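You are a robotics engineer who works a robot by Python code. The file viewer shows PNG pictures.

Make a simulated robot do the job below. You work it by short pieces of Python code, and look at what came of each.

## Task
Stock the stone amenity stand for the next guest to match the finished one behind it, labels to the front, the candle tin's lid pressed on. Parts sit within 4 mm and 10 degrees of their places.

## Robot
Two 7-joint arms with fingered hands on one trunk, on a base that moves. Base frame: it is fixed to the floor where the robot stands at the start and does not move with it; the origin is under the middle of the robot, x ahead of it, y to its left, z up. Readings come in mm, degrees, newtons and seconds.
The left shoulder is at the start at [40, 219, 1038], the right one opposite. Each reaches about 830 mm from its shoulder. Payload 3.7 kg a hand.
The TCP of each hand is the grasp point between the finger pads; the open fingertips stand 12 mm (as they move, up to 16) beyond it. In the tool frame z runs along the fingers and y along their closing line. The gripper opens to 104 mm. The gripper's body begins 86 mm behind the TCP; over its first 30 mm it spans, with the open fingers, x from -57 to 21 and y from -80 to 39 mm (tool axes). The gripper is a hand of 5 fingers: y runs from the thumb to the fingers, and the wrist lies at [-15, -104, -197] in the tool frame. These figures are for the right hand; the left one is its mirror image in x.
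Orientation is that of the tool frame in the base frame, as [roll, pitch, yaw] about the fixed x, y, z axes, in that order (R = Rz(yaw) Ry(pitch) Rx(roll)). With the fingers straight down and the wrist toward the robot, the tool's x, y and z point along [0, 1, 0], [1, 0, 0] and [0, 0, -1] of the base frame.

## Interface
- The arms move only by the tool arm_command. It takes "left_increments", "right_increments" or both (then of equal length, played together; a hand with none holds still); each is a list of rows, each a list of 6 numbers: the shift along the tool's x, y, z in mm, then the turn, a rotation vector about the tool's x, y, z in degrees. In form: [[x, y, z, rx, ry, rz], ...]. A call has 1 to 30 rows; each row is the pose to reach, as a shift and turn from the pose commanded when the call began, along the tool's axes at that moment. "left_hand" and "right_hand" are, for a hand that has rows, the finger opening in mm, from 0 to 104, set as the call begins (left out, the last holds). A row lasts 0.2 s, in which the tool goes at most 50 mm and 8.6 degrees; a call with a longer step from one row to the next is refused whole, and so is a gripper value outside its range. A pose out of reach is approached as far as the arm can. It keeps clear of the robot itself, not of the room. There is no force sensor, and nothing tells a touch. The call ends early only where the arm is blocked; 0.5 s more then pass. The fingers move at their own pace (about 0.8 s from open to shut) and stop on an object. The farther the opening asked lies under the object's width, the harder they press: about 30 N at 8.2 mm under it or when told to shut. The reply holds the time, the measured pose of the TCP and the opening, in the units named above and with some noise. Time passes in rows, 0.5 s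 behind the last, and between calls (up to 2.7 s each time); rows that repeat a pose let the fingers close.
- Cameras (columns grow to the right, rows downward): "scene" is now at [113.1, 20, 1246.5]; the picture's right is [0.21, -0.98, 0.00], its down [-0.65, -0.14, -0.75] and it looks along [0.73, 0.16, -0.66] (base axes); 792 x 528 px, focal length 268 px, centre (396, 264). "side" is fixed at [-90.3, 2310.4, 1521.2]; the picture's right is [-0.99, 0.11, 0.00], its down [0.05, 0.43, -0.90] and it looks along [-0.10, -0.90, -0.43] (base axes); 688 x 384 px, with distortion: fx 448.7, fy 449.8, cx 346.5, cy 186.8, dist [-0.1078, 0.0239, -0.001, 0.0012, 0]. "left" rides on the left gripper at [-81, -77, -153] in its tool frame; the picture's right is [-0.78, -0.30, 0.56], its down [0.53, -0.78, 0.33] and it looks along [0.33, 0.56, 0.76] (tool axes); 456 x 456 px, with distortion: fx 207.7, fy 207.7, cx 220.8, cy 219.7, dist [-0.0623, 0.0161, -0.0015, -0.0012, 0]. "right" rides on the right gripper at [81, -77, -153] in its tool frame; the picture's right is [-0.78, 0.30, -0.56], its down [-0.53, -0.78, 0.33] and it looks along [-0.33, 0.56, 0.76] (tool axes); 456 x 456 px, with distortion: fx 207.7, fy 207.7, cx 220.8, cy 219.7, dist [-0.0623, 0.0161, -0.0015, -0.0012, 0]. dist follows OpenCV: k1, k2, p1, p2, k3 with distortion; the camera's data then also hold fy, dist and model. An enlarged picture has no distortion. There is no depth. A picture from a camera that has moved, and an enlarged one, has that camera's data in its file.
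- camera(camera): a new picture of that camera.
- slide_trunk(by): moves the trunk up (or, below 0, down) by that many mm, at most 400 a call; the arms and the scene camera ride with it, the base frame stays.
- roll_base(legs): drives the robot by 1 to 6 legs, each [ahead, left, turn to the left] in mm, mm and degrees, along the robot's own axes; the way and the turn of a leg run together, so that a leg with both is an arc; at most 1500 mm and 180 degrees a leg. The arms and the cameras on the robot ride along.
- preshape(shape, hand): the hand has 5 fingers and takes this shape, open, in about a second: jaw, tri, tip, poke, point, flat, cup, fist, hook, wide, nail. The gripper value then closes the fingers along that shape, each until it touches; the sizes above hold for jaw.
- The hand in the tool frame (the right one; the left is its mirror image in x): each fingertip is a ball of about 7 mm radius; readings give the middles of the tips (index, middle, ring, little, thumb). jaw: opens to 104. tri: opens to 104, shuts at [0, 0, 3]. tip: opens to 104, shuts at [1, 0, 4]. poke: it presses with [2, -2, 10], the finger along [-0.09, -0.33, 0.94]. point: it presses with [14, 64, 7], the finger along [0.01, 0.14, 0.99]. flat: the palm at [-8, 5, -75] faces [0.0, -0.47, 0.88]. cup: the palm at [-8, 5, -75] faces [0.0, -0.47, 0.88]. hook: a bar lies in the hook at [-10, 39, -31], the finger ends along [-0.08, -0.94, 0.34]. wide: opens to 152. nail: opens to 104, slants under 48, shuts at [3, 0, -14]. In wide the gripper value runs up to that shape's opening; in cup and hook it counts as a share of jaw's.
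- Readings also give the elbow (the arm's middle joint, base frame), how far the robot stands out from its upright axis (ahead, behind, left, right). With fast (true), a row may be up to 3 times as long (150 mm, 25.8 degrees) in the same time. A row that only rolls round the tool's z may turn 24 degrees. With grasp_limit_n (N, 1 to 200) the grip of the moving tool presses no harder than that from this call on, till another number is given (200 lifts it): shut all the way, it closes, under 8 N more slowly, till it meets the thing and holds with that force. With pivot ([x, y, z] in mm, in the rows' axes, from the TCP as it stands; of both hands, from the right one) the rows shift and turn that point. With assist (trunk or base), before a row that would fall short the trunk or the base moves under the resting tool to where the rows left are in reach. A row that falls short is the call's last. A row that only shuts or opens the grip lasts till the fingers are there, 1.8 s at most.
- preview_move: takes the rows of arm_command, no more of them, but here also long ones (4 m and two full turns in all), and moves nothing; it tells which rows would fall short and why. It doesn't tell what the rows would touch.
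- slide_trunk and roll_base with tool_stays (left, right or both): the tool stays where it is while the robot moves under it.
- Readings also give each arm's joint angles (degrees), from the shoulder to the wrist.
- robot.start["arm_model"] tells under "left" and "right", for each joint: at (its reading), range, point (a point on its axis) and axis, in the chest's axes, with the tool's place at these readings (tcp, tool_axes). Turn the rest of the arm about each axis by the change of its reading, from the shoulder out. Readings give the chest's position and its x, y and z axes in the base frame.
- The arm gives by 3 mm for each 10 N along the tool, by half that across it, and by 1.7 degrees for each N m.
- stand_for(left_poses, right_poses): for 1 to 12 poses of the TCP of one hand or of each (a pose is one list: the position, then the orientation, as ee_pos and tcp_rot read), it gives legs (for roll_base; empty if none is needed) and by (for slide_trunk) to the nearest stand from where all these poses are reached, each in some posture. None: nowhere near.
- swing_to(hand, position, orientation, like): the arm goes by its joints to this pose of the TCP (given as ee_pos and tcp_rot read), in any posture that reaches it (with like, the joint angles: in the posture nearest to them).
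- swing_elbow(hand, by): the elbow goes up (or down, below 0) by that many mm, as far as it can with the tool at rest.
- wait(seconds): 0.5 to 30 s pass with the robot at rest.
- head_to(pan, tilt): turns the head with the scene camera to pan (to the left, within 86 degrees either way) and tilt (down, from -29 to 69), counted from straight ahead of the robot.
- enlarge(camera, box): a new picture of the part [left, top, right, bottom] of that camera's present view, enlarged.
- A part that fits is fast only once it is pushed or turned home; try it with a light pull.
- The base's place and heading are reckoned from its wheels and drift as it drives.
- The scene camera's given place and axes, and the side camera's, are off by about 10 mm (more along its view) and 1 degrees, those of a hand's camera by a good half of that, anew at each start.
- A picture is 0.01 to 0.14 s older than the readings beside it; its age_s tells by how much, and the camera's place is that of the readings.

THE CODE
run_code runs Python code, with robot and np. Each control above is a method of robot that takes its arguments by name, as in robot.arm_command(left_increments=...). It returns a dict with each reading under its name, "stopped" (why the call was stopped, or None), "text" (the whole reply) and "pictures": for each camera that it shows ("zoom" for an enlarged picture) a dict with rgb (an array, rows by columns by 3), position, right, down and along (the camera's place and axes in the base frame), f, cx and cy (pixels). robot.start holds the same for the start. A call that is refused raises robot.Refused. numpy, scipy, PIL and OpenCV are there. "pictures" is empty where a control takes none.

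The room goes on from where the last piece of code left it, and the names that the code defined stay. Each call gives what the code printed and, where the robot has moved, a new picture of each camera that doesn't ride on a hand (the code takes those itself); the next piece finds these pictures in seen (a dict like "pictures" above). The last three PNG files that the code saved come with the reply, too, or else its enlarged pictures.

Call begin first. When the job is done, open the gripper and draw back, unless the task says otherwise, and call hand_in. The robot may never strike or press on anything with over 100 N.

Request:
begin()

```text
The code runs in /workdir/runs/start0.
t: 0.0
left_ee_pos: [358.3, 394.1, 1016.1]
left_tcp_rot: [-179.9, 0.0, 90.0]
left_opening: 103.6
left_shape: jaw
left_fingertips: [[-6.2, 58.0, 3.2], [11.0, 58.9, 4.2], [27.6, 59.7, 0.0], [42.9, 57.4, -18.4], [0.7, -58.6, 2.0]]
left_joint angles: [13.8, 86.9, 27.5, 120.9, 89.7, -95.1, 29.6]
left_elbow: [57.5, 534.7, 1032.0]
right_ee_pos: [383.1, -355.5, 992.3]
right_tcp_rot: [179.9, 0.0, 90.0]
right_opening: 103.7
right_shape: jaw
right_fingertips: [[6.2, 57.4, 2.4], [-10.1, 58.6, 3.3], [-27.5, 59.0, -0.1], [-43.3, 57.3, -18.1], [0.1, -58.7, 2.0]]
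right_joint angles: [70.3, 84.1, -34.9, 124.5, -94.9, 91.6, -142.2]
right_elbow: [83.7, -532.3, 1039.9]
trunk travel left (down, up): [-275.0, 196.0]
robot x, y, heading: [2.1, -2.7, -0.2]
stands out: [458.0, 410.0, 603.0, 603.0]
chest position: [1.3, 0.4, 1036.6]
chest axes: [[1.0, 0.0, 0.0002], [0.0, 1.0, -0.0001], [-0.0002, 0.0001, 1.0]]
head pan, tilt: [12.0, 41.4]
at 0 s; pictures: scene, side
```

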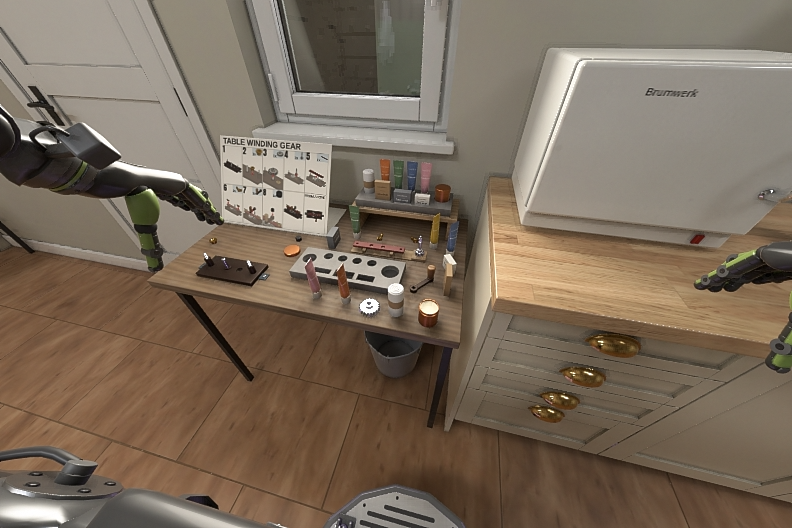

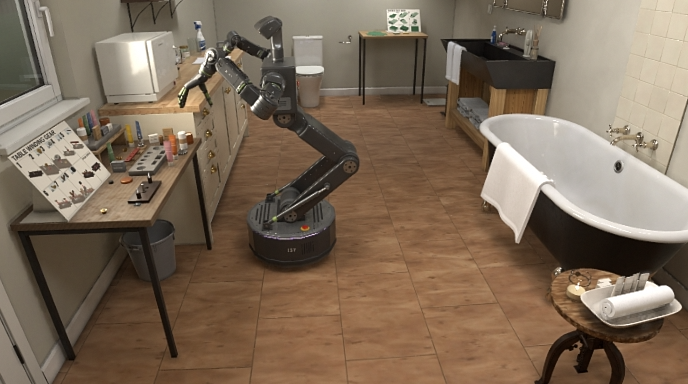

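```python
import os, json
print(os.getcwd())
print(robot.start.keys())
print(robot.start['arm_model'])
r=robot.enlarge(camera='scene', box=[270,140,480,340])
r=robot.enlarge(camera='scene', box=[340,145,470,235])
r=robot.enlarge(camera='side', box=[60,100,220,220])
print(r['text'])
print({k:v for k,v in r['pictures']['zoom'].items() if k!='rgb'}, r['pictures']['zoom']['rgb'].shape)
```

```text
/workdir/runs/start0
dict_keys(['stopped', 'text', 't', 'left_ee_pos', 'left_tcp_rot', 'left_opening', 'left_shape', 'left_fingertips', 'left_joint angles', 'left_elbow', 'right_ee_pos', 'right_tcp_rot', 'right_opening', 'right_shape', 'right_fingertips', 'right_joint angles', 'right_elbow', 'trunk travel left (down, up)', 'robot x, y, heading', 'stands out', 'chest position', 'chest axes', 'head pan, tilt', 'pictures', 'arm_model'])
{'left': {'at': [13.8, 86.9, 27.47, 120.93, 89.74, -95.09, 29.59], 'range': [[-66.0, 170.0], [-23.0, 147.0], [-147.0, 147.0], [2.0, 144.0], [-164.0, 164.0], [-115.0, 115.0], [-172.0, 172.0]], 'point': [[40.2, 150.5, 0.6], [40.2, 219.0, 0.6], [41.4, 314.0, -4.4], [59.3, 536.2, -2.8], [127.1, 507.5, 58.5], [254.2, 409.6, 176.4], [287.3, 409.6, 132.5]], 'axis': [[0.0, -1.0, -0.0001], [0.9712, 0.0, 0.2383], [-0.0129, -0.9985, 0.0524], [0.6591, -0.0479, -0.7505], [-0.6384, 0.4919, -0.592], [-0.3945, -0.8696, -0.2971], [-0.6016, 0.0, 0.7988]], 'slides': [False, False, False, False, False, False, False], 'tcp': [358.6, 394.6, -20.9], 'tool_axes': [[0.0001, 1.0, 0.0001], [1.0, -0.0001, -0.0002], [-0.0002, 0.0001, -1.0]]}, 'right': {'at': [70.33, 84.09, -34.95, 124.52, -94.89, 91.57, -142.19], 'range': [[-66.0, 170.0], [-23.0, 147.0], [-147.0, 147.0], [2.0, 144.0], [-164.0, 164.0], [-115.0, 115.0], [-172.0, 172.0]], 'point': [[40.2, -150.8, 0.6], [40.2, -219.3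, 0.6], [49.4, -313.9, -2.8], [87.2, -533.6, 1.1], [155.6, -492.0, 53.7], [277.9, -370.1, 152.8], [311.0, -370.0, 108.9]], 'axis': [[0.0, -1.0, -0.0001], [-0.3367, 0.0001, -0.9416], [0.097, -0.9947, -0.0348], [-0.5748, -0.0845, 0.8139], [0.6145, 0.6122, 0.4976], [-0.4894, 0.7905, -0.3683], [0.6017, 0.0004, -0.7987]], 'slides': [False, False, False, False, False, False, False], 'tcp': [382.4, -355.0, -44.5], 'tool_axes': [[0.0003, 1.0, 0.0007], [1.0, -0.0003, -0.0001], [-0.0001, 0.0007, -1.0]]}}
3.04 times; it has an f, cx and cy of its own
{'position': array([ -90.3, 2310.4, 1521.2]), 'right': array([-0.9944,  0.1054,  0.    ]), 'down': array([ 0.0456,  0.4299, -0.9017]), 'along': array([-0.0951, -0.8967, -0.4323]), 'f': 1364.2, 'cx': 996.1, 'cy': 275.9, 'age_s': 0.106} (382, 688, 3)
at 0 s; pictures: 002_zoom.png, 003_zoom.png, 004_zoom.png
```

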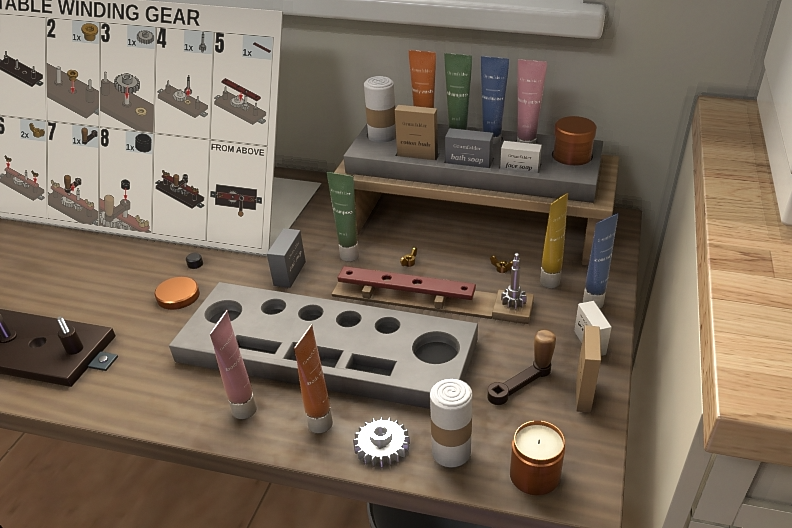

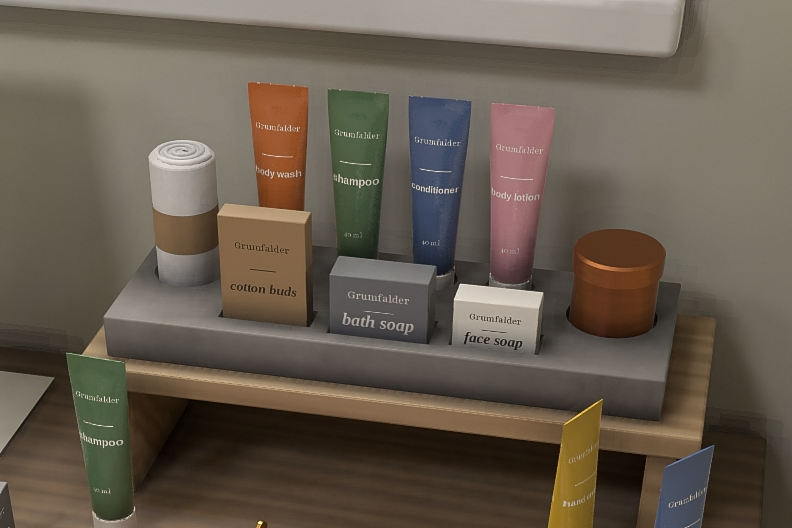

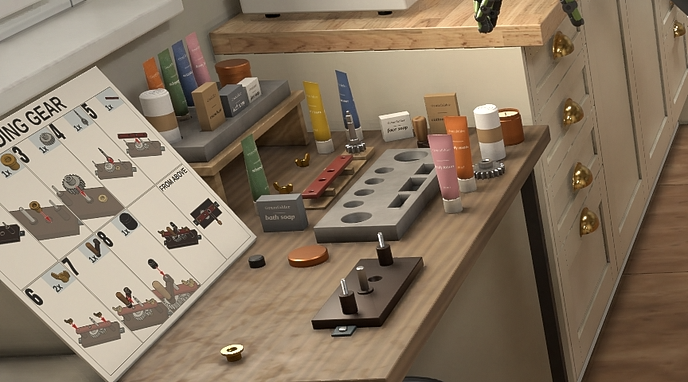

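```python
import cv2
from PIL import Image
from scipy.spatial.transform import Rotation as Rot
def info(p): return {k:(np.round(v,4).tolist() if hasattr(v,'tolist') else v) for k,v in p.items() if k!='rgb'}
print(info(robot.start['pictures']['scene'])); print(info(robot.start['pictures']['side']))
Z={}
Z['a']=robot.enlarge(camera='scene', box=[280,225,412,313])['pictures']['zoom']
Z['b']=robot.enlarge(camera='scene', box=[345,245,477,333])['pictures']['zoom']
Z['c']=robot.enlarge(camera='scene', box=[335,195,467,283])['pictures']['zoom']
for k in Z: print(k,info(Z[k]))
```

```text
{'position': [113.1, 20.0, 1246.5], 'right': [0.2084, -0.9781, 0.0002], 'down': [-0.6469, -0.1379, -0.75], 'along': [0.7336, 0.1562, -0.6614], 'f': 268.2, 'cx': 396.0, 'cy': 264.0, 'age_s': 0.098}
{'position': [-90.3, 2310.4, 1521.2], 'right': [-0.9944, 0.1054, 0.0], 'down': [0.0456, 0.4299, -0.9017], 'along': [-0.0951, -0.8967, -0.4323], 'f': 448.7, 'cx': 346.5, 'cy': 186.8, 'fy': 449.8, 'dist': [-0.1078, 0.0239, -0.001, 0.0012, 0.0], 'model': 'radial', 'age_s': 0.106}
a {'position': [113.1, 20.0, 1246.5], 'right': [0.2084, -0.9781, 0.0002], 'down': [-0.6469, -0.1379, -0.75], 'along': [0.7336, 0.1562, -0.6614], 'f': 1609.2, 'cx': 696.0, 'cy': 234.0, 'age_s': 0.098}
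b {'position': [113.1, 20.0, 1246.5], 'right': [0.2084, -0.9781, 0.0002], 'down': [-0.6469, -0.1379, -0.75], 'along': [0.7336, 0.1562, -0.6614], 'f': 1609.2, 'cx': 306.0, 'cy': 114.0, 'age_s': 0.098}
c {'position': [113.1, 20.0, 1246.5], 'right': [0.2084, -0.9781, 0.0002], 'down': [-0.6469, -0.1379, -0.75], 'along': [0.7336, 0.1562, -0.6614], 'f': 1609.2, 'cx': 366.0, 'cy': 414.0, 'age_s': 0.098}
at 0 s; pictures: 005_zoom.png, 006_zoom.png, 007_zoom.png
```

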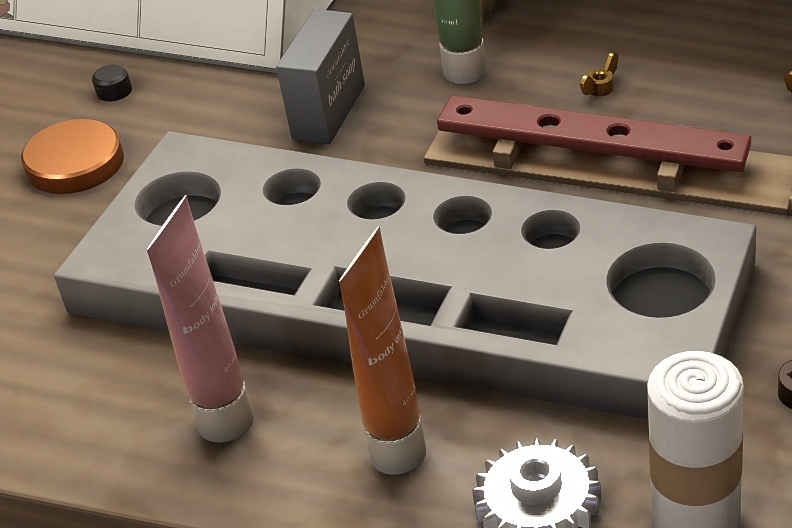

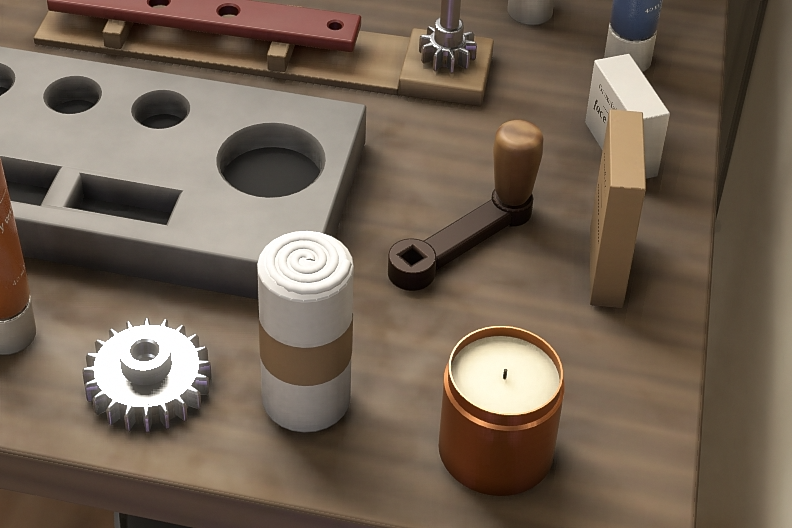

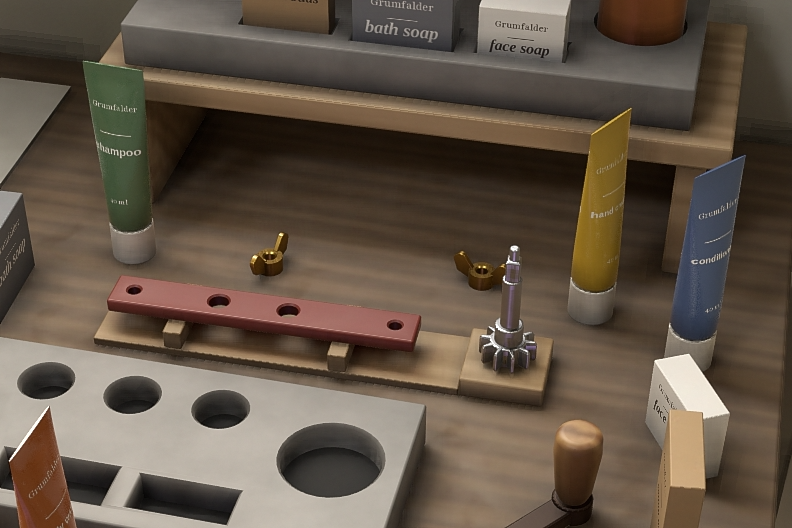

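```python
def Kd(p):
    fy=p.get('fy',p['f']); K=np.array([[p['f'],0,p['cx']],[0,fy,p['cy']],[0,0,1.]])
    d=np.array(p.get('dist',[0,0,0,0,0]),float); return K,d
def Rc(p):
    M=np.array([p['right'],p['down'],p['along']],float).T
    U,_,Vt=np.linalg.svd(M); return U@Vt
def ray(p,u,v):
    K,d=Kd(p); x=cv2.undistortPoints(np.array([[[u,v]]],float),K,d)[0,0]
    w=Rc(p)@np.array([x[0],x[1],1]); return np.array(p['position'],float),w/np.linalg.norm(w)
def onz(p,u,v,z):
    o,w=ray(p,u,v); return o+w*(z-o[2])/w[2]
def proj(p,X):
    X=np.atleast_2d(np.array(X,float)); K,d=Kd(p)
    Xc=(X-np.array(p['position']))@Rc(p)
    uv,_=cv2.projectPoints(Xc,np.zeros(3),np.zeros(3),K,d); return uv[:,0]
def tri(obs):
    A=np.zeros((3,3));b=np.zeros(3);rs=[]
    for p,u,v in obs:
        o,w=ray(p,u,v); M=np.eye(3)-np.outer(w,w); A+=M;b+=M@o; rs.append((o,M))
    X=np.linalg.solve(A,b); return X,[float(np.round(np.linalg.norm(M@(X-o)),1)) for o,M in rs]
np.set_printoptions(precision=1,suppress=True,linewidth=150)
Z['s']=r['pictures']['zoom']
s=Z['s'];a=Z['a'];b=Z['b'];c=Z['c']
print('stand BL',tri([(a,169,131),(s,314,227)]))
print('stand FL',tri([(a,54,275),(s,396,225)]))
print('lid',tri([(a,72,146),(s,308,253)]))
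print('towel top',tri([(b,306,260),(s,485,107)]))
print('black cap',tri([(a,111,75),(s,256,258)]))
Z['s2']=robot.enlarge(camera='side', box=[95,112,210,176])['pictures']['zoom']
Z['s3']=robot.enlarge(camera='side', box=[90,140,205,204])['pictures']['zoom']
```

```text
stand BL (array([695.3, 420.6, 739. ]), [1.7, 1.7])
stand FL (array([582. , 423.4, 738.8]), [2.9, 2.9])
lid (array([689.1, 476. , 723.6]), [2.6, 2.6])
towel top (array([516.5, 106.2, 808. ]), [1.7, 1.7])
black cap (array([753.9, 487.1, 723.3]), [1.4, 1.4])
at 0 s; pictures: 008_zoom.png, 009_zoom.png
```

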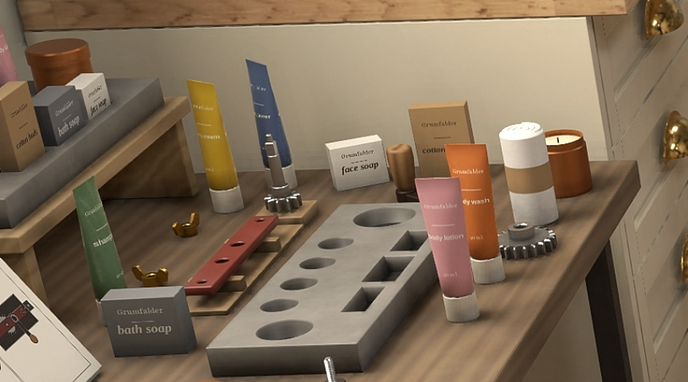

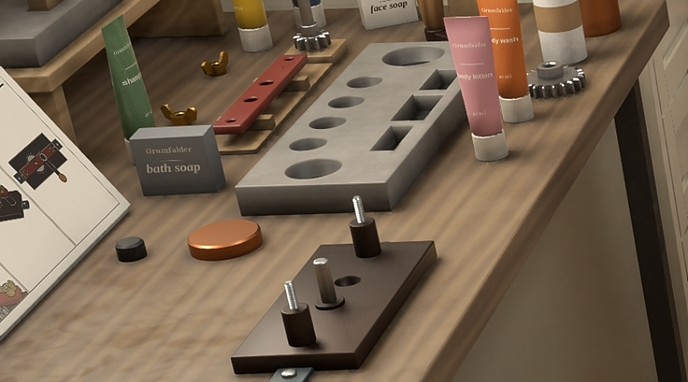

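```python
zt=712
for n,p,u,v,z in [('BL',a,169,131,739),('FL',a,54,275,739),('BR',a,756,226,739),('towel hole',a,178,198,739),('h1',a,291,187,739),('h2',a,376,200,739),('h3',a,462,214,739),('h4',a,550,229,739),('tin hole',a,661,280,739),
 ('pink base',a,224,420,zt),('orange base',a,397,453,zt),('green base',a,463,68,zt),('bath',a,328,115,zt),('towel',b,305,398,zt),('tin',b,498,452,zt),('gear',b,147,385,zt),('cotton',b,612,270,zt),('face',b,628,155,zt),('blue',c,688,357,zt),('yellow',c,591,308,zt),('crank',b,513,213,zt),('pinion',c,507,360,zt+10),
 ('table FR',robot.start['pictures']['scene'],460,344,zt),('table FL',robot.start['pictures']['scene'],149,282,zt),('riser FL',c,100,75,780),('riser FR',c,735,150,780)]:
    print(n,onz(p,u,v,z))
s2=Z['s2']
print('pink top',tri([(a,186,195),(s2,414,179)]),tri([(a,148,251),(s2,458,177)]))
print('or top',tri([(a,379,227),(s2,444,145)]),tri([(a,340,281),(s2,486,144)]))
print('cotton top',tri([(b,608,186),(s2,465,103)]),tri([(b,612,111),(s2,410,107)]))
print('tin top',tri([(b,505,372),(s2,558,139)]))
sc=robot.start['pictures']['scene']
print('counter corner',onz(sc,493,297,900),onz(sc,490,175,900))
print('counter', tri([(sc,493,298),(s,541,25)]))
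```

```text
BL [697.8 421.5 739. ]
FL [585.8 424.8 739. ]
BR [687.6 112.9 739. ]
towel hole [649.2 393.2 739. ]
h1 [668.6 342.5 739. ]
h2 [667.9 298.  739. ]
h3 [666.7 253.6 739. ]
h4 [664.9 208.9 739. ]
tin hole [641.2 149.  739. ]
pink base [540.1 325.1 712. ]
orange base [537.9 243.4 712. ]
green base [817.9 305.5 712. ]
bath [760.3 364.  712. ]
towel [530.1 109.2 712. ]
tin [519.4  26.9 712. ]
gear [523.  175.8 712. ]
cotton [630.4 -11.4 712. ]
face [709.1 -13.8 712. ]
blue [785.2  -9.2 712. ]
yellow [816.5  44.9 712. ]
crank [657.5  36.5 712. ]
pinion [750.8  81.9 722. ]
table FR [469.6 -51.5 712. ]
table FL [487.2 806.6 712. ]
riser FL [887.2 341.5 780. ]
riser FR [882.2 -19.4 780. ]
pink top (array([547.6, 319.1, 835.8]), [1.1, 1.1]) (array([513.4, 318.5, 836.1]), [1.3, 1.3])
or top (array([544.5, 237.2, 836.6]), [1.2, 1.2]) (array([510.3, 239.8, 837.7]), [2.0, 2.0])
cotton top (array([591.8,  -1.6, 797.7]), [1.1, 1.1]) (array([640.8,  -0.1, 795.7]), [0.8, 0.8])
tin top (array([507.7,  28. , 770.9]), [3.4, 3.4])
counter corner [448.4 -78.6 900. ] [971.  -98.3 900. ]
counter (array([450.9, -80.3, 892.4]), [1.8, 1.8])
at 0 s; pictures: none, as the robot has not moved
```

```python
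print('white cab', onz(sc,523,228,900), onz(sc,720,250,900))
print('poster BR', onz(a,281,70,712))
def Rdown(yaw): return [180,0,90+yaw]
poses=[[615,-2,790]+Rdown(-90),[709,-14,760]+Rdown(-70),[785,-9,830]+Rdown(-45),[818,305,830]+Rdown(0),[760,364,750]+Rdown(-90),[689,476,720]+Rdown(-30),[530,319,830]+Rdown(-90),[520,27,750]+Rdown(0),[650,393,800]+Rdown(0),[607,200,760]+Rdown(0)]
r=robot.stand_for(left_poses=poses); print(r['text'])
r=robot.camera(camera='left'); Image.fromarray(r['pictures']['left']['rgb']).save('l.png'); print(info(r['pictures']['left']))
r=robot.camera(camera='right'); Image.fromarray(r['pictures']['right']['rgb']).save('r.png')
```

```text
white cab [ 681.1 -158.3  900. ] [ 680.7 -547.1  900. ]
poster BR [794.5 406.  712. ]
legs: [[225.0, 150.0, 0.0], [0.0, 0.0, -15.0]]
by: 0.0
{'position': [281.5, 312.7, 1168.3], 'right': [-0.2967, -0.7753, -0.5576], 'down': [-0.7766, 0.5356, -0.3314], 'along': [0.5556, 0.3347, -0.761], 'f': 207.7, 'cx': 220.8, 'cy': 219.7, 'fy': 207.7, 'dist': [-0.0623, 0.0161, -0.0015, -0.0012, 0.0], 'model': 'radial', 'age_s': 0.102}
at 0 s; pictures: scene, side, l.png, r.png
```

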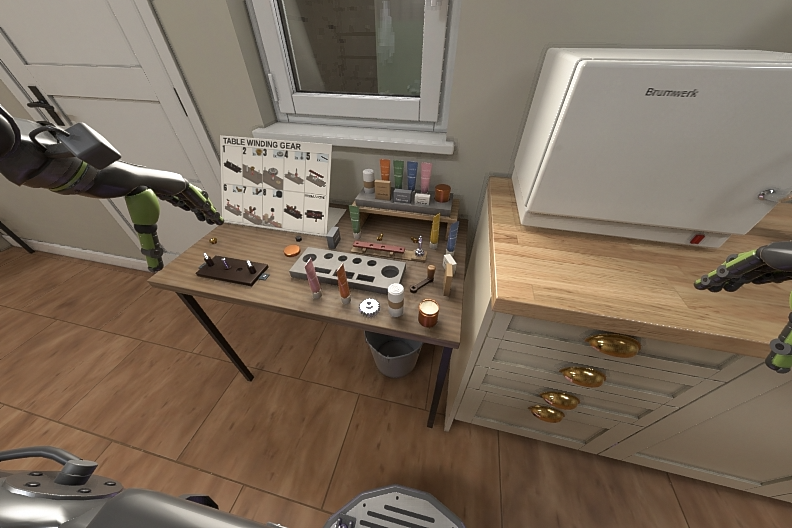

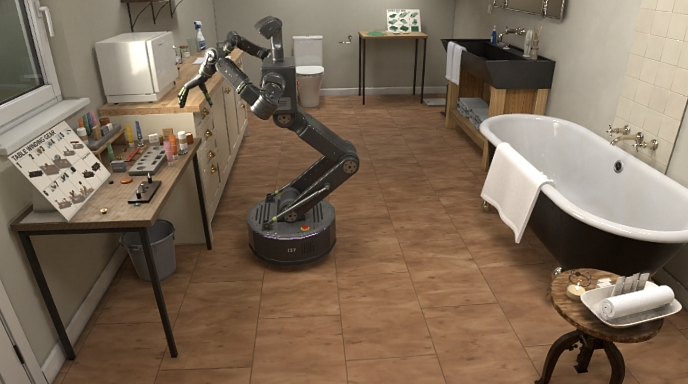

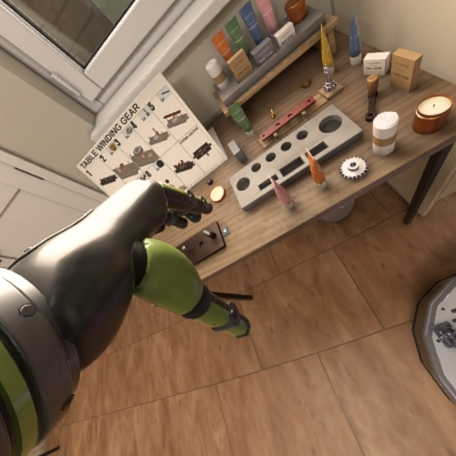

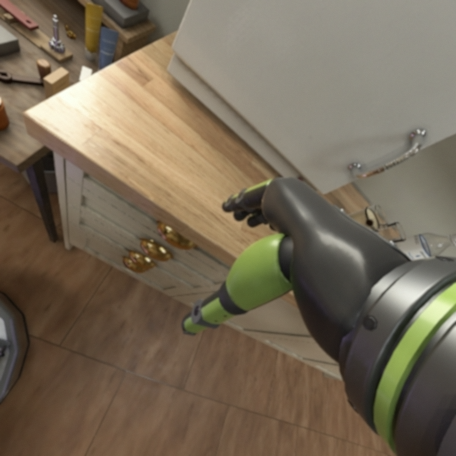

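```python
S={}
def upd(r):
    for k,v in r.items():
        if k not in('pictures','text'): S[k]=v
    return r
upd(robot.start)
def RPY(e): return Rot.from_euler('xyz',e,degrees=True).as_matrix()
def toRPY(R): return Rot.from_matrix(R).as_euler('xyz',degrees=True)
def meas(h='left'): return np.array(S[h+'_ee_pos'],float),RPY(S[h+'_tcp_rot'])
CMD={}
def sync(h):
    CMD[h]=meas(h)
sync('left');sync('right')
R0=np.array([[0,1,0],[1,0,0],[0,0,-1.]])
def Rz(a): return Rot.from_euler('z',a,degrees=True).as_matrix()
def Rx(a): return Rot.from_euler('x',a,degrees=True).as_matrix()
def Ry(a): return Rot.from_euler('y',a,degrees=True).as_matrix()
def RD(yaw=0,tilt=0,roll=0):
    # tilt: about tool x ; roll: about tool y
    return Rz(yaw)@R0@Rx(tilt)@Ry(roll)
def rows_to(h,wps,step=30,rstep=6):
    p0,Rs=CMD[h]; rows=[]; pa,Ra=p0,Rs
    for p,R in wps:
        p=np.array(p,float); R=Ra if R is None else R
        rv=Rot.from_matrix(Ra.T@R).as_rotvec()
        n=max(1,int(np.ceil(np.linalg.norm(p-pa)/step-1e-6)),int(np.ceil(np.degrees(np.linalg.norm(rv))/rstep-1e-6)))
        for i in range(1,n+1):
            t=i/n; pi=pa+(p-pa)*t; Ri=Ra@Rot.from_rotvec(rv*t).as_matrix()
            rows.append((pi,Ri))
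        pa,Ra=p,R
    return rows
def enc(h,poses):
    p0,Rs=CMD[h]
    return [list(map(float,np.r_[Rs.T@(p-p0),Rot.from_matrix(Rs.T@R).as_rotvec(degrees=True)])) for p,R in poses]
def show(h='left'):
    print('t',S['t'],h,'pos',S[h+'_ee_pos'],'rot',S[h+'_tcp_rot'],'open',S[h+'_opening'],'q',S[h+'_joint angles'],'elbow',S[h+'_elbow'],'chest',S['chest position'])
def path(wps,h='left',op=None,step=30,rstep=6,hold=0,quiet=False,**kw):
    poses=rows_to(h,wps,step,rstep); poses+= [poses[-1]]*hold
    while poses:
        ch,poses=poses[:30],poses[30:]
        args={h+'_increments':enc(h,ch)}; args.update(kw)
        if op is not None: args[h+'_hand']=float(op)
        r=upd(robot.arm_command(**args))
        CMD[h]=ch[-1]
        if r['stopped']:
            print('STOPPED',r['stopped']); print(r['text']); sync(h); show(h); raise RuntimeError('stopped')
    if not quiet:
        show(h); p,R=meas(h); print('   err',np.round(p-CMD[h][0],1),np.round(Rot.from_matrix(R@CMD[h][1].T).as_rotvec(degrees=True),2))
    return r
def move(p,R=None,**kw): return path([(p,R)],**kw)
def prev(wps,h='left'):
    poses=[(np.array(p,float),R) for p,R in wps]
    r=robot.preview_move(**{h+'_increments':enc(h,poses)}); print(r['text']); return r
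r=move([290,-355,1030],h='right')
print(r['text']); print(r['pictures'].keys())
r=upd(robot.roll_base(legs=[[190,130,0]])); print(r['text'])
sync('left');sync('right')
```

```text
t 1.9 right pos [287.8, -356.5, 1031.7] rot [179.8, 0.0, 90.0] open 103.8 q [76.0, 99.5, -28.0, 132.5, -76.8, 93.4, -142.4] elbow [3.9, -534.2, 1063.0] chest [-0.3, -1.3, 1038.0]
   err [-2.2 -1.5  1.7] [ 0.  -0.1 -0. ]
t: 1.9
left_ee_pos: [357.9, 394.3, 1016.0]
left_tcp_rot: [-179.9, 0.0, 90.0]
left_opening: 103.6
left_shape: jaw
left_fingertips: [[-6.2, 58.0, 3.2], [11.0, 58.9, 4.2], [27.6, 59.7, 0.0], [42.9, 57.4, -18.4], [0.7, -58.6, 2.0]]
left_joint angles: [13.8, 86.8, 27.5, 120.9, 89.7, -95.1, 29.5]
left_elbow: [57.5, 534.7, 1032.0]
right_ee_pos: [287.8, -356.5, 1031.7]
right_tcp_rot: [179.8, 0.0, 90.0]
right_opening: 103.8
right_shape: jaw
right_fingertips: [[6.2, 57.4, 2.4], [-10.1, 58.6, 3.3], [-27.5, 59.0, -0.1], [-43.3, 57.3, -18.1], [0.1, -58.7, 2.0]]
right_joint angles: [76.0, 99.5, -28.0, 132.5, -76.8, 93.4, -142.4]
right_elbow: [3.9, -534.2, 1063.0]
right joints allow a turn about the tool's z of: [20.0, -20.0]
trunk travel left (down, up): [-275.0, 196.0]
robot x, y, heading: [2.1, -2.7, -0.2]
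stands out: [434.0, 410.0, 603.0, 605.0]
chest position: [-0.3, -1.3, 1038.0]
chest axes: [[1.0, 0.0, 0.0007], [0.0, 1.0, -0.0001], [-0.0007, 0.0001, 1.0]]
head pan, tilt: [12.0, 41.4]
dict_keys([])
t: 4.1
left_ee_pos: [551.0, 522.8, 1014.7]
left_tcp_rot: [-180.0, 0.0, 89.8]
left_opening: 103.6
left_shape: jaw
left_fingertips: [[-6.2, 58.0, 3.2], [11.0, 58.9, 4.2], [27.6, 59.7, 0.0], [42.9, 57.4, -18.4], [0.7, -58.6, 2.0]]
left_joint angles: [13.8, 86.9, 27.5, 120.9, 89.7, -95.1, 29.6]
left_elbow: [251.3, 665.7, 1032.7]
right_ee_pos: [477.6, -227.2, 1031.3]
right_tcp_rot: [180.0, 0.0, 89.7]
right_opening: 103.8
right_shape: jaw
right_fingertips: [[6.2, 57.4, 2.4], [-10.1, 58.6, 3.3], [-27.5, 59.0, -0.1], [-43.3, 57.3, -18.1], [0.1, -58.7, 2.0]]
right_joint angles: [76.0, 99.4, -28.0, 132.5, -76.9, 93.4, -142.3]
right_elbow: [191.9, -404.8, 1064.4]
trunk travel left (down, up): [-275.0, 196.0]
robot x, y, heading: [191.0, 126.8, -0.3]
stands out: [434.0, 410.0, 603.0, 605.0]
chest position: [190.5, 129.2, 1036.3]
chest axes: [[1.0, -0.0043, 0.0002], [0.0043, 1.0, -0.0005], [-0.0002, 0.0005, 1.0]]
head pan, tilt: [12.0, 41.4]
at 4 s; pictures: scene, side
```

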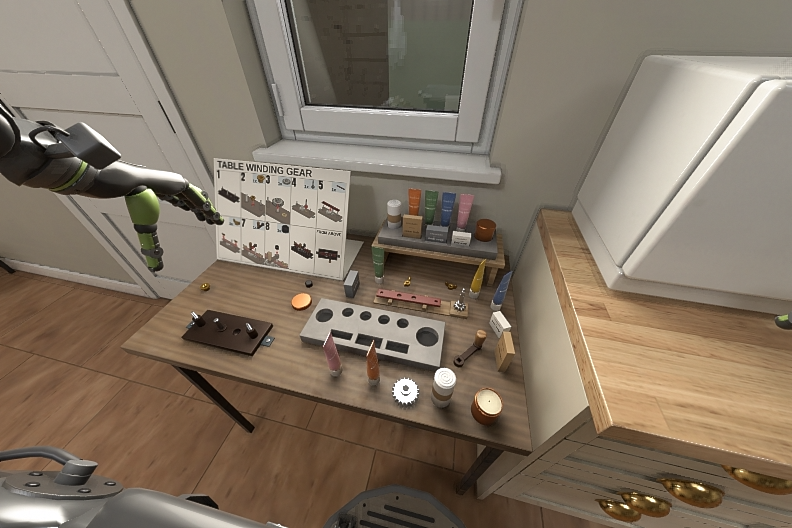

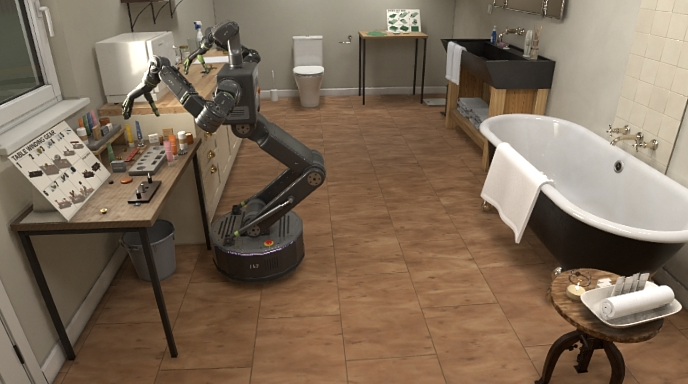

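```python
def zoom(cam,box,name=None):
    p=robot.enlarge(camera=cam,box=[int(x) for x in box])['pictures']['zoom']
    if name: Image.fromarray(p['rgb']).save(name+'.png')
    return p
def pic(cam,name=None):
    p=robot.camera(camera=cam)['pictures'][cam]
    if name: Image.fromarray(p['rgb']).save(name+'.png')
    return p
ims=[]
for sh in ['jaw','tri','tip']:
    upd(robot.preshape(shape=sh,hand='left'))
    for op in [60,35,20,5]:
        path([CMD['left']],op=op,hold=2,quiet=True)
        print(sh,op,S['left_opening'],S['left_fingertips'])
        if op in(35,5):
            ims.append(zoom('side',[105,45,195,135])['rgb'])
print([i.shape for i in ims])
Image.fromarray(np.vstack([np.hstack(ims[0::2]),np.hstack(ims[1::2])])).save('shapes.png')
```

```text
jaw 60 59.5 [[-5.5, 36.6, 4.1], [11.0, 36.8, 4.1], [27.3, 38.7, -0.3], [43.2, 40.9, -12.4], [0.4, -37.7, 2.5]]
jaw 35 34.2 [[-7.1, 24.0, 3.9], [11.6, 25.2, 3.7], [27.6, 25.4, -0.4], [43.8, 26.9, -12.2], [0.8, -24.7, 3.1]]
jaw 20 19.4 [[-6.2, 16.9, 3.8], [11.0, 17.5, 3.3], [26.5, 18.0, 0.1], [43.0, 19.7, -12.2], [0.3, -17.2, 3.1]]
jaw 5 5.2 [[-5.6, 8.7, 2.5], [11.1, 7.5, 2.8], [27.1, 9.6, 0.4], [42.3, 12.9, -11.4], [0.5, -1.9, 0.3]]
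tri 60 60.0 [[-9.2, 37.1, 4.1], [9.2, 36.9, 4.5], [24.9, -6.5, -54.7], [36.7, -7.7, -62.0], [0.1, -37.2, 3.2]]
tri 35 33.9 [[-9.2, 24.5, 3.3], [9.2, 23.5, 3.1], [24.9, -6.5, -54.7], [35.8, -8.0, -62.6], [0.2, -25.3, 2.9]]
tri 20 18.9 [[-9.1, 16.6, 4.3], [8.7, 17.1, 3.6], [24.9, -6.5, -54.7], [35.8, -8.0, -62.6], [0.0, -17.8, 3.3]]
tri 5 5.5 [[-9.4, 9.0, 3.6], [9.7, 10.3, 4.6], [24.8, -6.7, -57.5], [35.8, -8.0, -62.6], [-0.5, -9.4, 2.8]]
tip 60 62.0 [[0.6, 37.6, 3.9], [9.2, -3.9, -46.7], [25.3, -7.0, -54.8], [35.9, -7.6, -60.6], [0.6, -38.1, 3.0]]
tip 35 33.1 [[0.2, 23.7, 3.9], [9.2, -3.9, -46.7], [25.3, -7.0, -54.8], [36.7, -7.8, -62.1], [0.0, -25.7, 3.6]]
tip 20 18.3 [[-0.3, 17.4, 3.9], [9.2, -3.9, -46.7], [25.3, -7.0, -54.8], [36.7, -7.8, -62.1], [-0.7, -17.9, 3.1]]
tip 5 4.1 [[-1.3, 9.3, 3.4], [9.2, -3.9, -46.7], [25.3, -7.0, -54.8], [36.1, -8.3, -61.9], [0.7, -10.1, 4.0]]
[(382, 688, 3), (382, 688, 3), (382, 688, 3), (382, 688, 3), (382, 688, 3), (382, 688, 3)]
at 25 s; pictures: scene, side
```

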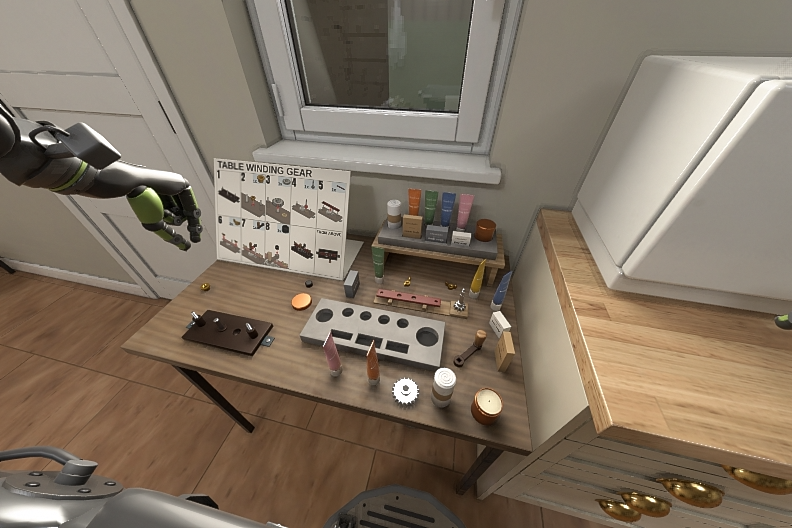

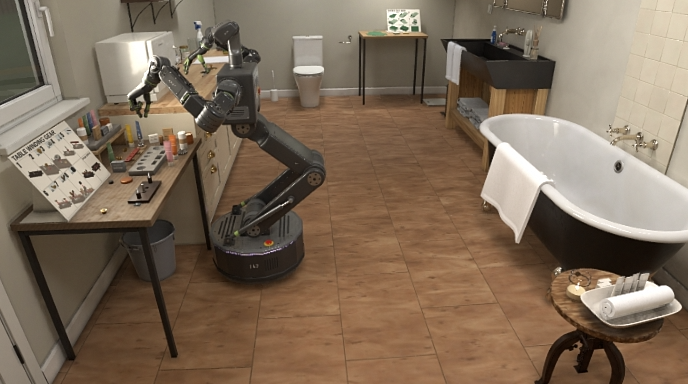

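View /workdir/runs/start0/shapes.png

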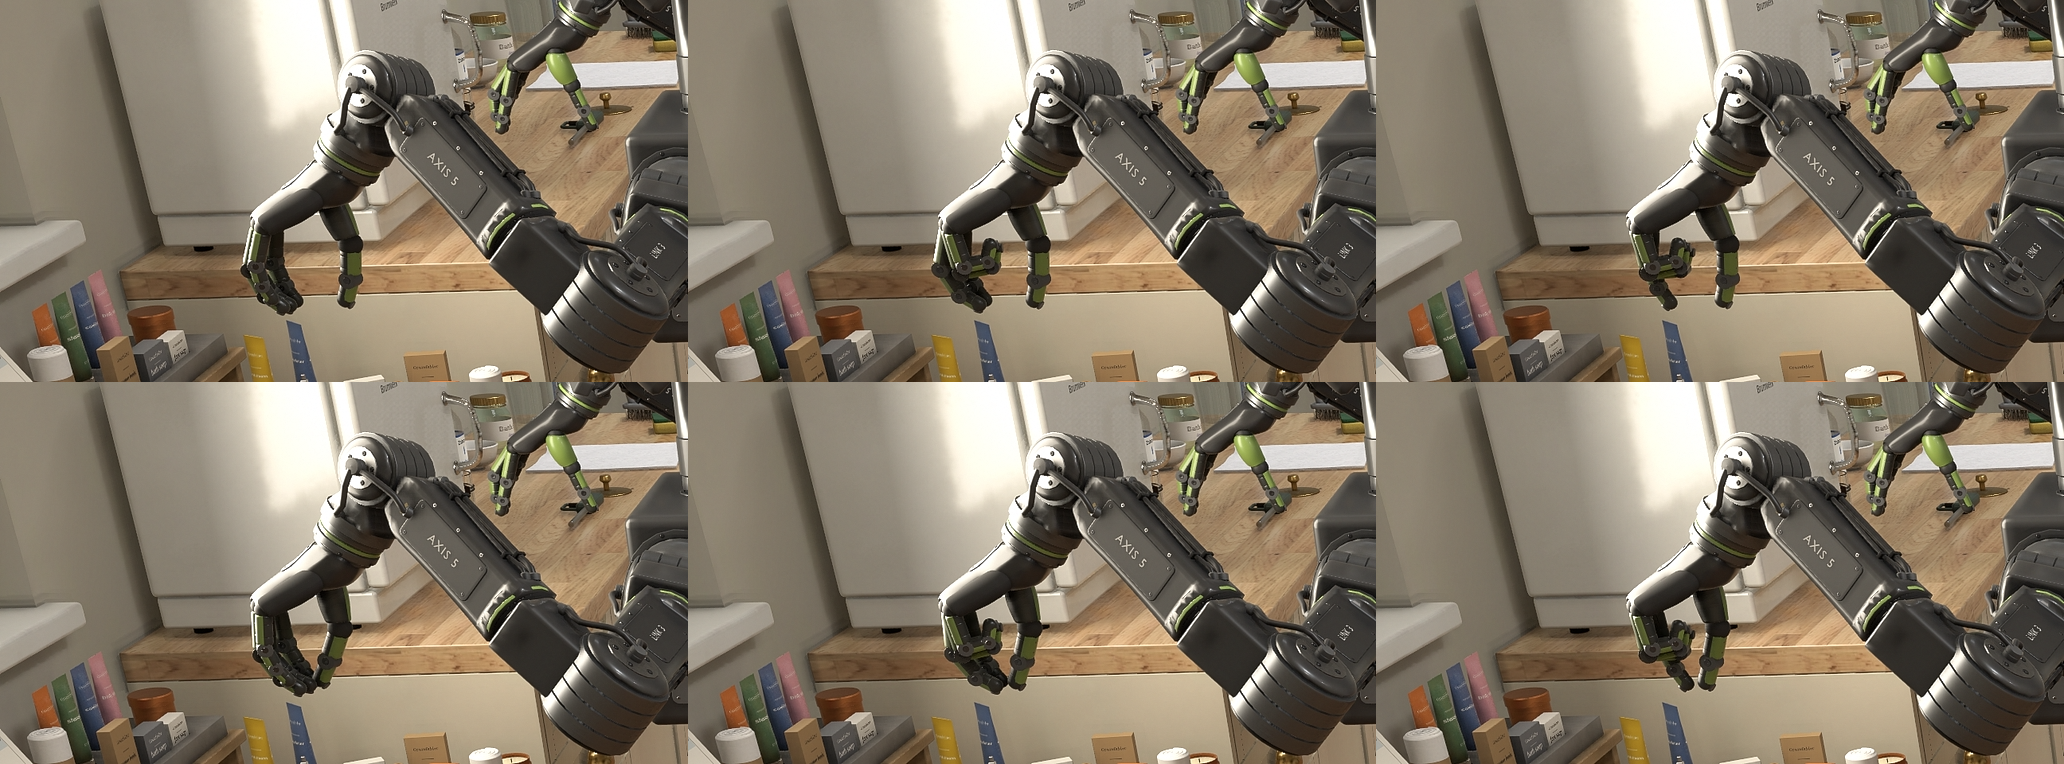

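```python
import pickle
upd(robot.preshape(shape='tri',hand='left'))
upd(robot.head_to(pan=6,tilt=52))
def campose(h='left'):
    p,R=meas(h); sx=1 if h=='left' else -1
    M=np.array([[-0.78,-0.30*sx,0.56*sx],[0.53*sx,-0.78,0.33],[0.33*sx,0.56,0.76]])
    return p+R@np.array([-81*sx,-77,-153]),R@M.T
def zat(cam,X,half,name=None,base=None):
    b=base or pic(cam); H,W=b['rgb'].shape[:2]
    u,v=proj(b,X)[0]; hw=half*W/H if cam in('scene','side') else half
    l=int(np.clip(u-hw,0,W-2*hw)); t=int(np.clip(v-half,0,H-2*half))
    p=zoom(cam,[l,t,l+int(round(2*hw)),t+int(2*half)],name); p['cam']=cam; p['tcp']=meas('left'); p['chest']=S['chest position']; return p
V={}
def survey(tag,targets,half=60):
    upd(robot.wait(seconds=0.5))
    b=pic('left'); b['cam']='left'; b['tcp']=meas('left'); V[tag]=b
    for i,X in enumerate(targets):
        u,v=proj(b,X)[0]
        if 0<u<456 and 0<v<456: V[f'{tag}_{i}']=zat('left',X,half,base=b)
    return b
T=[[640,350,739],[640,190,739],[560,60,739],[720,20,739],[760,380,739]]
move([560,420,930],RD(0),op=30)
b1=survey('v1',T)
move([600,250,930],RD(0))
b2=survey('v2',T)
Image.fromarray(np.hstack([b1['rgb'],b2['rgb']])).save('a.png')
Image.fromarray(np.hstack([V['v2_0']['rgb'],V['v2_1']['rgb']])).save('b.png')
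print(info(V['v2_1']))
```

```text
t 28.6 left pos [561.3, 418.8, 933.0] rot [-180.0, 0.0, 89.7] open 29.2 q [-3.9, 106.4, 19.8, 137.8, 81.8, -66.0, 58.0] elbow [260.7, 650.3, 1133.1] chest [190.5, 128.4, 1037.3]
   err [ 1.3 -1.2  3. ] [ 0.   0.  -0.3]
t 31.4 left pos [598.3, 248.5, 931.8] rot [-180.0, -0.1, 89.7] open 29.8 q [-39.5, 142.8, 55.2, 131.1, 80.5, -63.1, 92.8] elbow [408.0, 525.7, 1235.8] chest [190.4, 127.7, 1037.2]
   err [-1.7 -1.5  1.8] [ 0.1 -0.  -0.3]
{'position': [522.1, 167.5, 1085.1], 'right': [-0.2997, -0.7742, -0.5576], 'down': [-0.7734, 0.5393, -0.3331], 'along': [0.5586, 0.3314, -0.7604], 'f': 752.5, 'cx': -91.8, 'cy': 146.3, 'age_s': 0.115, 'cam': 'left', 'tcp': (array([598.4, 248.5, 931.9]), array([[ 0.,  1.,  0.],
       [ 1., -0.,  0.],
       [ 0., -0., -1.]])), 'chest': [190.4, 127.7, 1037.2]}
at 32 s; pictures: scene, side, a.png, b.png
```

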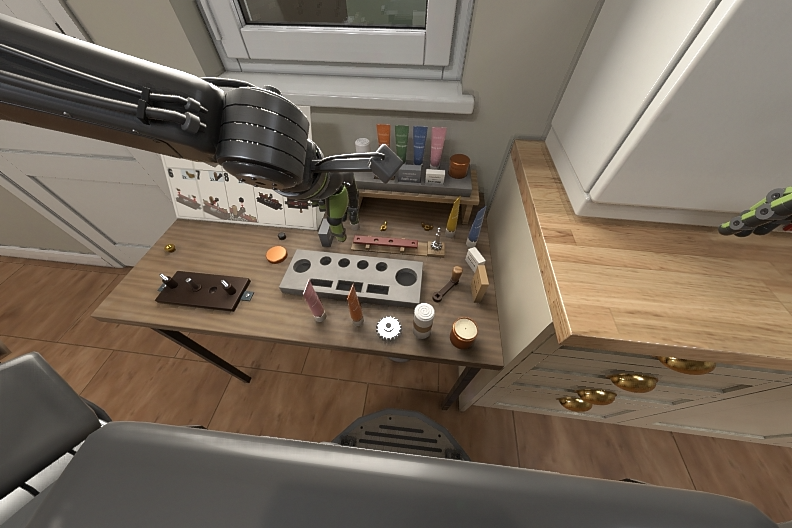

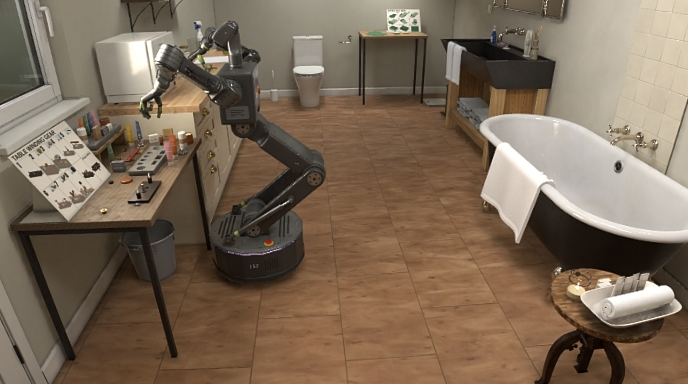

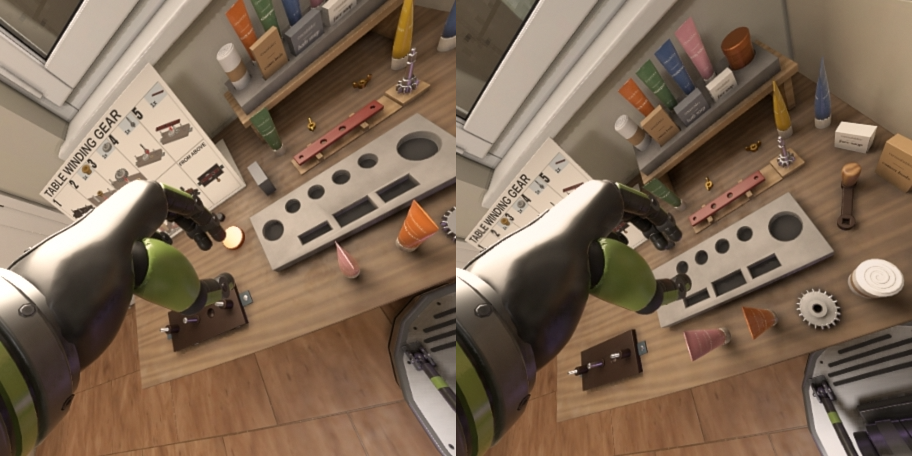

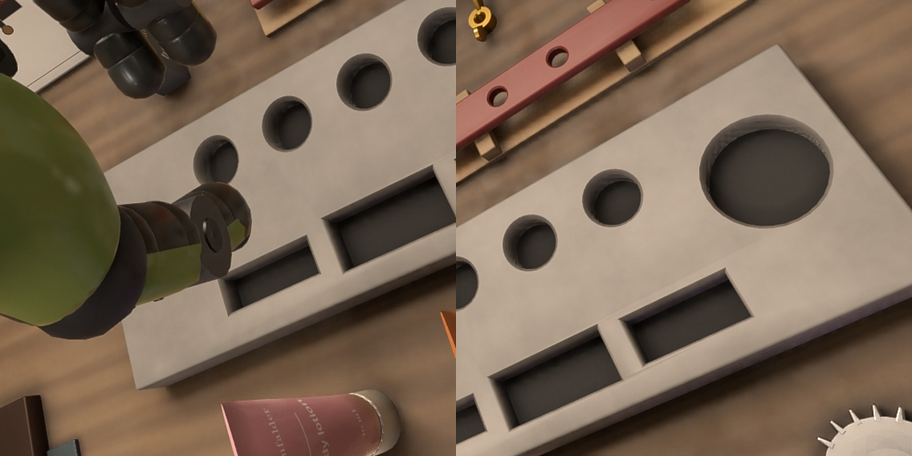

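```python
sync('left')
move([640,150,930],RD(-50))
b3=survey('v3',T)
sync('left')
move([640,300,930],RD(-90))
b4=survey('v4',T)
sync('left')
move([700,400,930],RD(-60))
b5=survey('v5',T)
sync('left')
move([540,500,900],RD(-30))
b6=survey('v6',T)
Image.fromarray(np.hstack([b3['rgb'],b4['rgb']])).save('a.png')
Image.fromarray(np.hstack([b5['rgb'],b6['rgb']])).save('b.png')
```

```text
t 34.3 left pos [643.5, 151.1, 928.3] rot [-179.9, 0.2, 40.2] open 29.8 q [-56.5, 147.1, 66.3, 110.3, 98.5, -43.3, 27.8] elbow [466.9, 502.5, 1182.5] chest [191.6, 127.3, 1035.9]
   err [ 3.5  1.1 -1.7] [-0.1  0.2  0.2]
t 36.8 left pos [639.7, 301.0, 932.8] rot [179.6, -0.2, -0.2] open 29.8 q [-57.5, 129.2, 61.3, 96.7, 140.7, -63.1, -58.8] elbow [419.1, 583.1, 1142.3] chest [190.4, 127.4, 1037.8]
   err [-0.3  1.   2.8] [-0.4 -0.2 -0.2]
t 39.6 left pos [699.2, 397.9, 929.8] rot [-180.0, -0.1, 29.8] open 29.8 q [-52.9, 122.8, 53.2, 89.4, 133.4, -56.6, -42.7] elbow [385.3, 606.6, 1141.7] chest [190.5, 127.8, 1037.8]
   err [-0.8 -2.1 -0.2] [ 0.1 -0.1 -0.2]
t 42.0 left pos [538.8, 501.1, 899.8] rot [179.9, -0.2, 60.2] open 29.8 q [-28.5, 73.5, 52.0, 125.0, 93.8, -79.6, -5.0] elbow [208.5, 659.0, 966.9] chest [190.8, 128.4, 1037.6]
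   err [-1.2  1.1 -0.2] [ 0.1 -0.2  0.2]
at 42 s; pictures: scene, side, a.png, b.png
```

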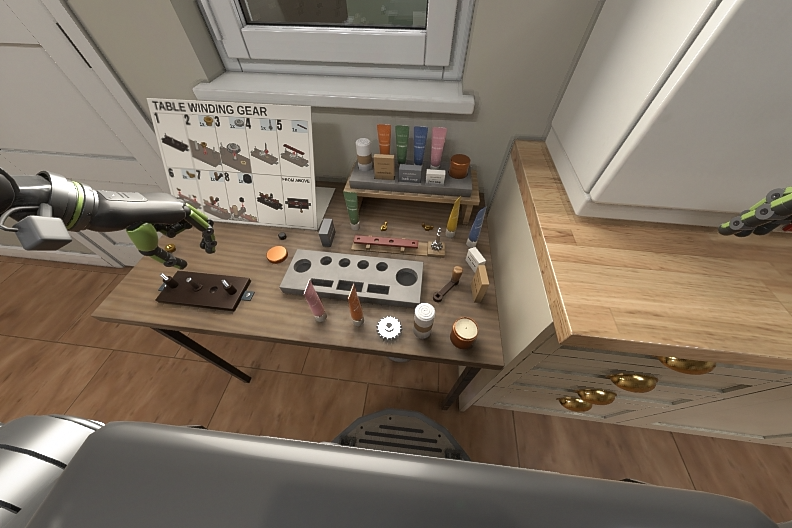

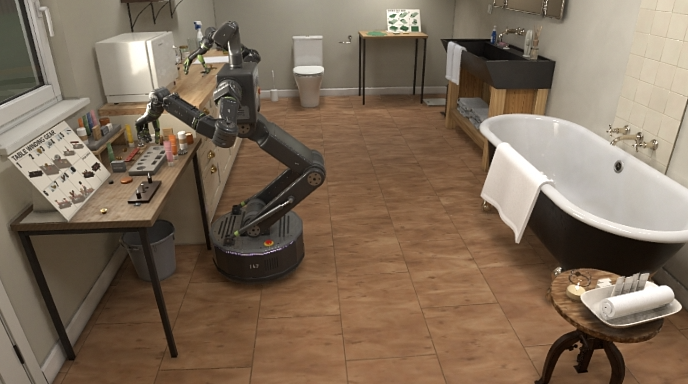

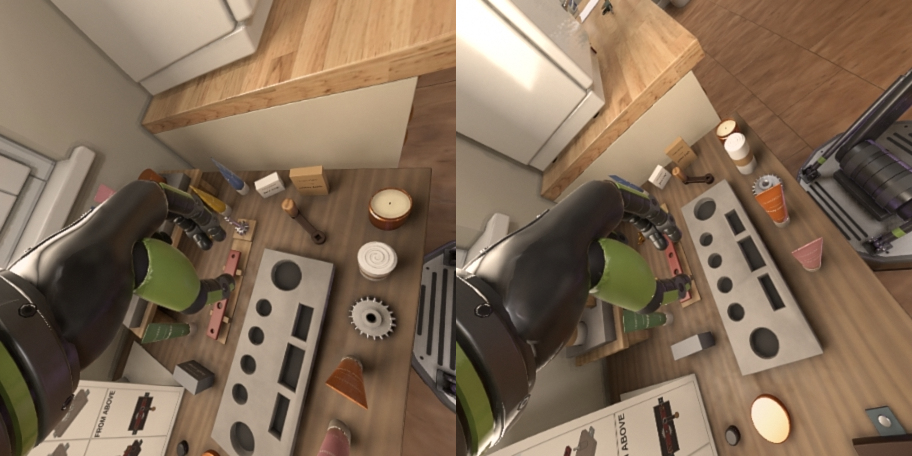

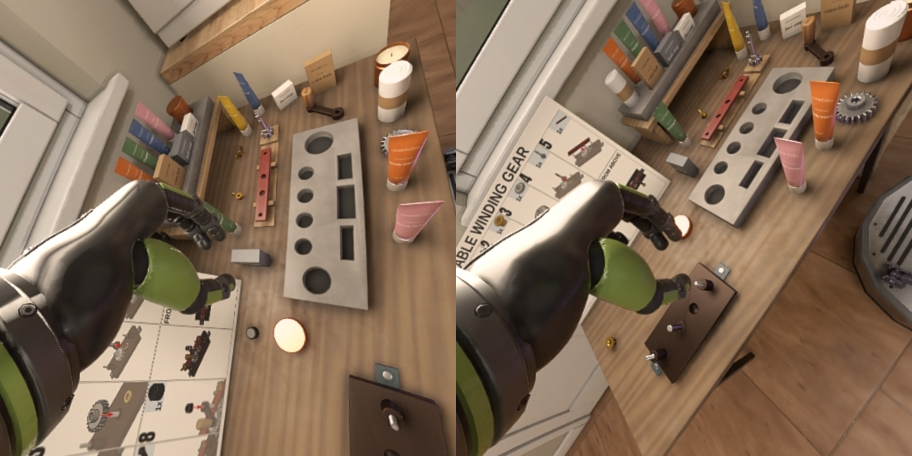

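```python
sb=pic('scene')
for i,X in enumerate([[640,350,739],[640,190,739],[560,50,750],[740,20,760],[760,380,739],[530,280,770]]):
    V[f's_{i}']=zat('scene',X,44,base=sb)
def rect(p,x0,x1,y0,y1,z,res=0.4):
    # image: rows = -x (far at top), cols = -y
    xs=np.arange(x1,x0,-res); ys=np.arange(y1,y0,-res)
    X,Y=np.meshgrid(xs,ys,indexing='ij'); P=np.stack([X.ravel(),Y.ravel(),np.full(X.size,z)],1)
    uv=fproj(p,P).reshape(len(xs),len(ys),2).astype(np.float32)
    return cv2.remap(p['rgb'],uv[...,0],uv[...,1],cv2.INTER_CUBIC)
def fproj(p,X):
    X=np.atleast_2d(X); K,d=Kd(p); Xc=(X-np.array(p['position']))@Rc(p)
    x=Xc[:,0]/Xc[:,2]; y=Xc[:,1]/Xc[:,2]
    if np.any(d):
        r2=x*x+y*y; k=1+d[0]*r2+d[1]*r2*r2
        x,y=x*k+2*d[2]*x*y+d[3]*(r2+2*x*x), y*k+d[2]*(r2+2*y*y)+2*d[3]*x*y
    return np.stack([K[0,0]*x+K[0,2],K[1,1]*y+K[1,2]],1)
def both(t): return np.maximum(rect(V[t+'_0'],565,715,90,440,739,0.6),rect(V[t+'_1'],565,715,90,440,739,0.6))
ims=[both(t) for t in ['s','v1','v2','v3','v4','v5']]
Image.fromarray(np.vstack([np.hstack(ims[0:2]),np.hstack(ims[2:4]),np.hstack(ims[4:6])])).save('a.png')
pickle.dump(V,open('V.pkl','wb'))
```

```text
at 42 s; pictures: a.png
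```

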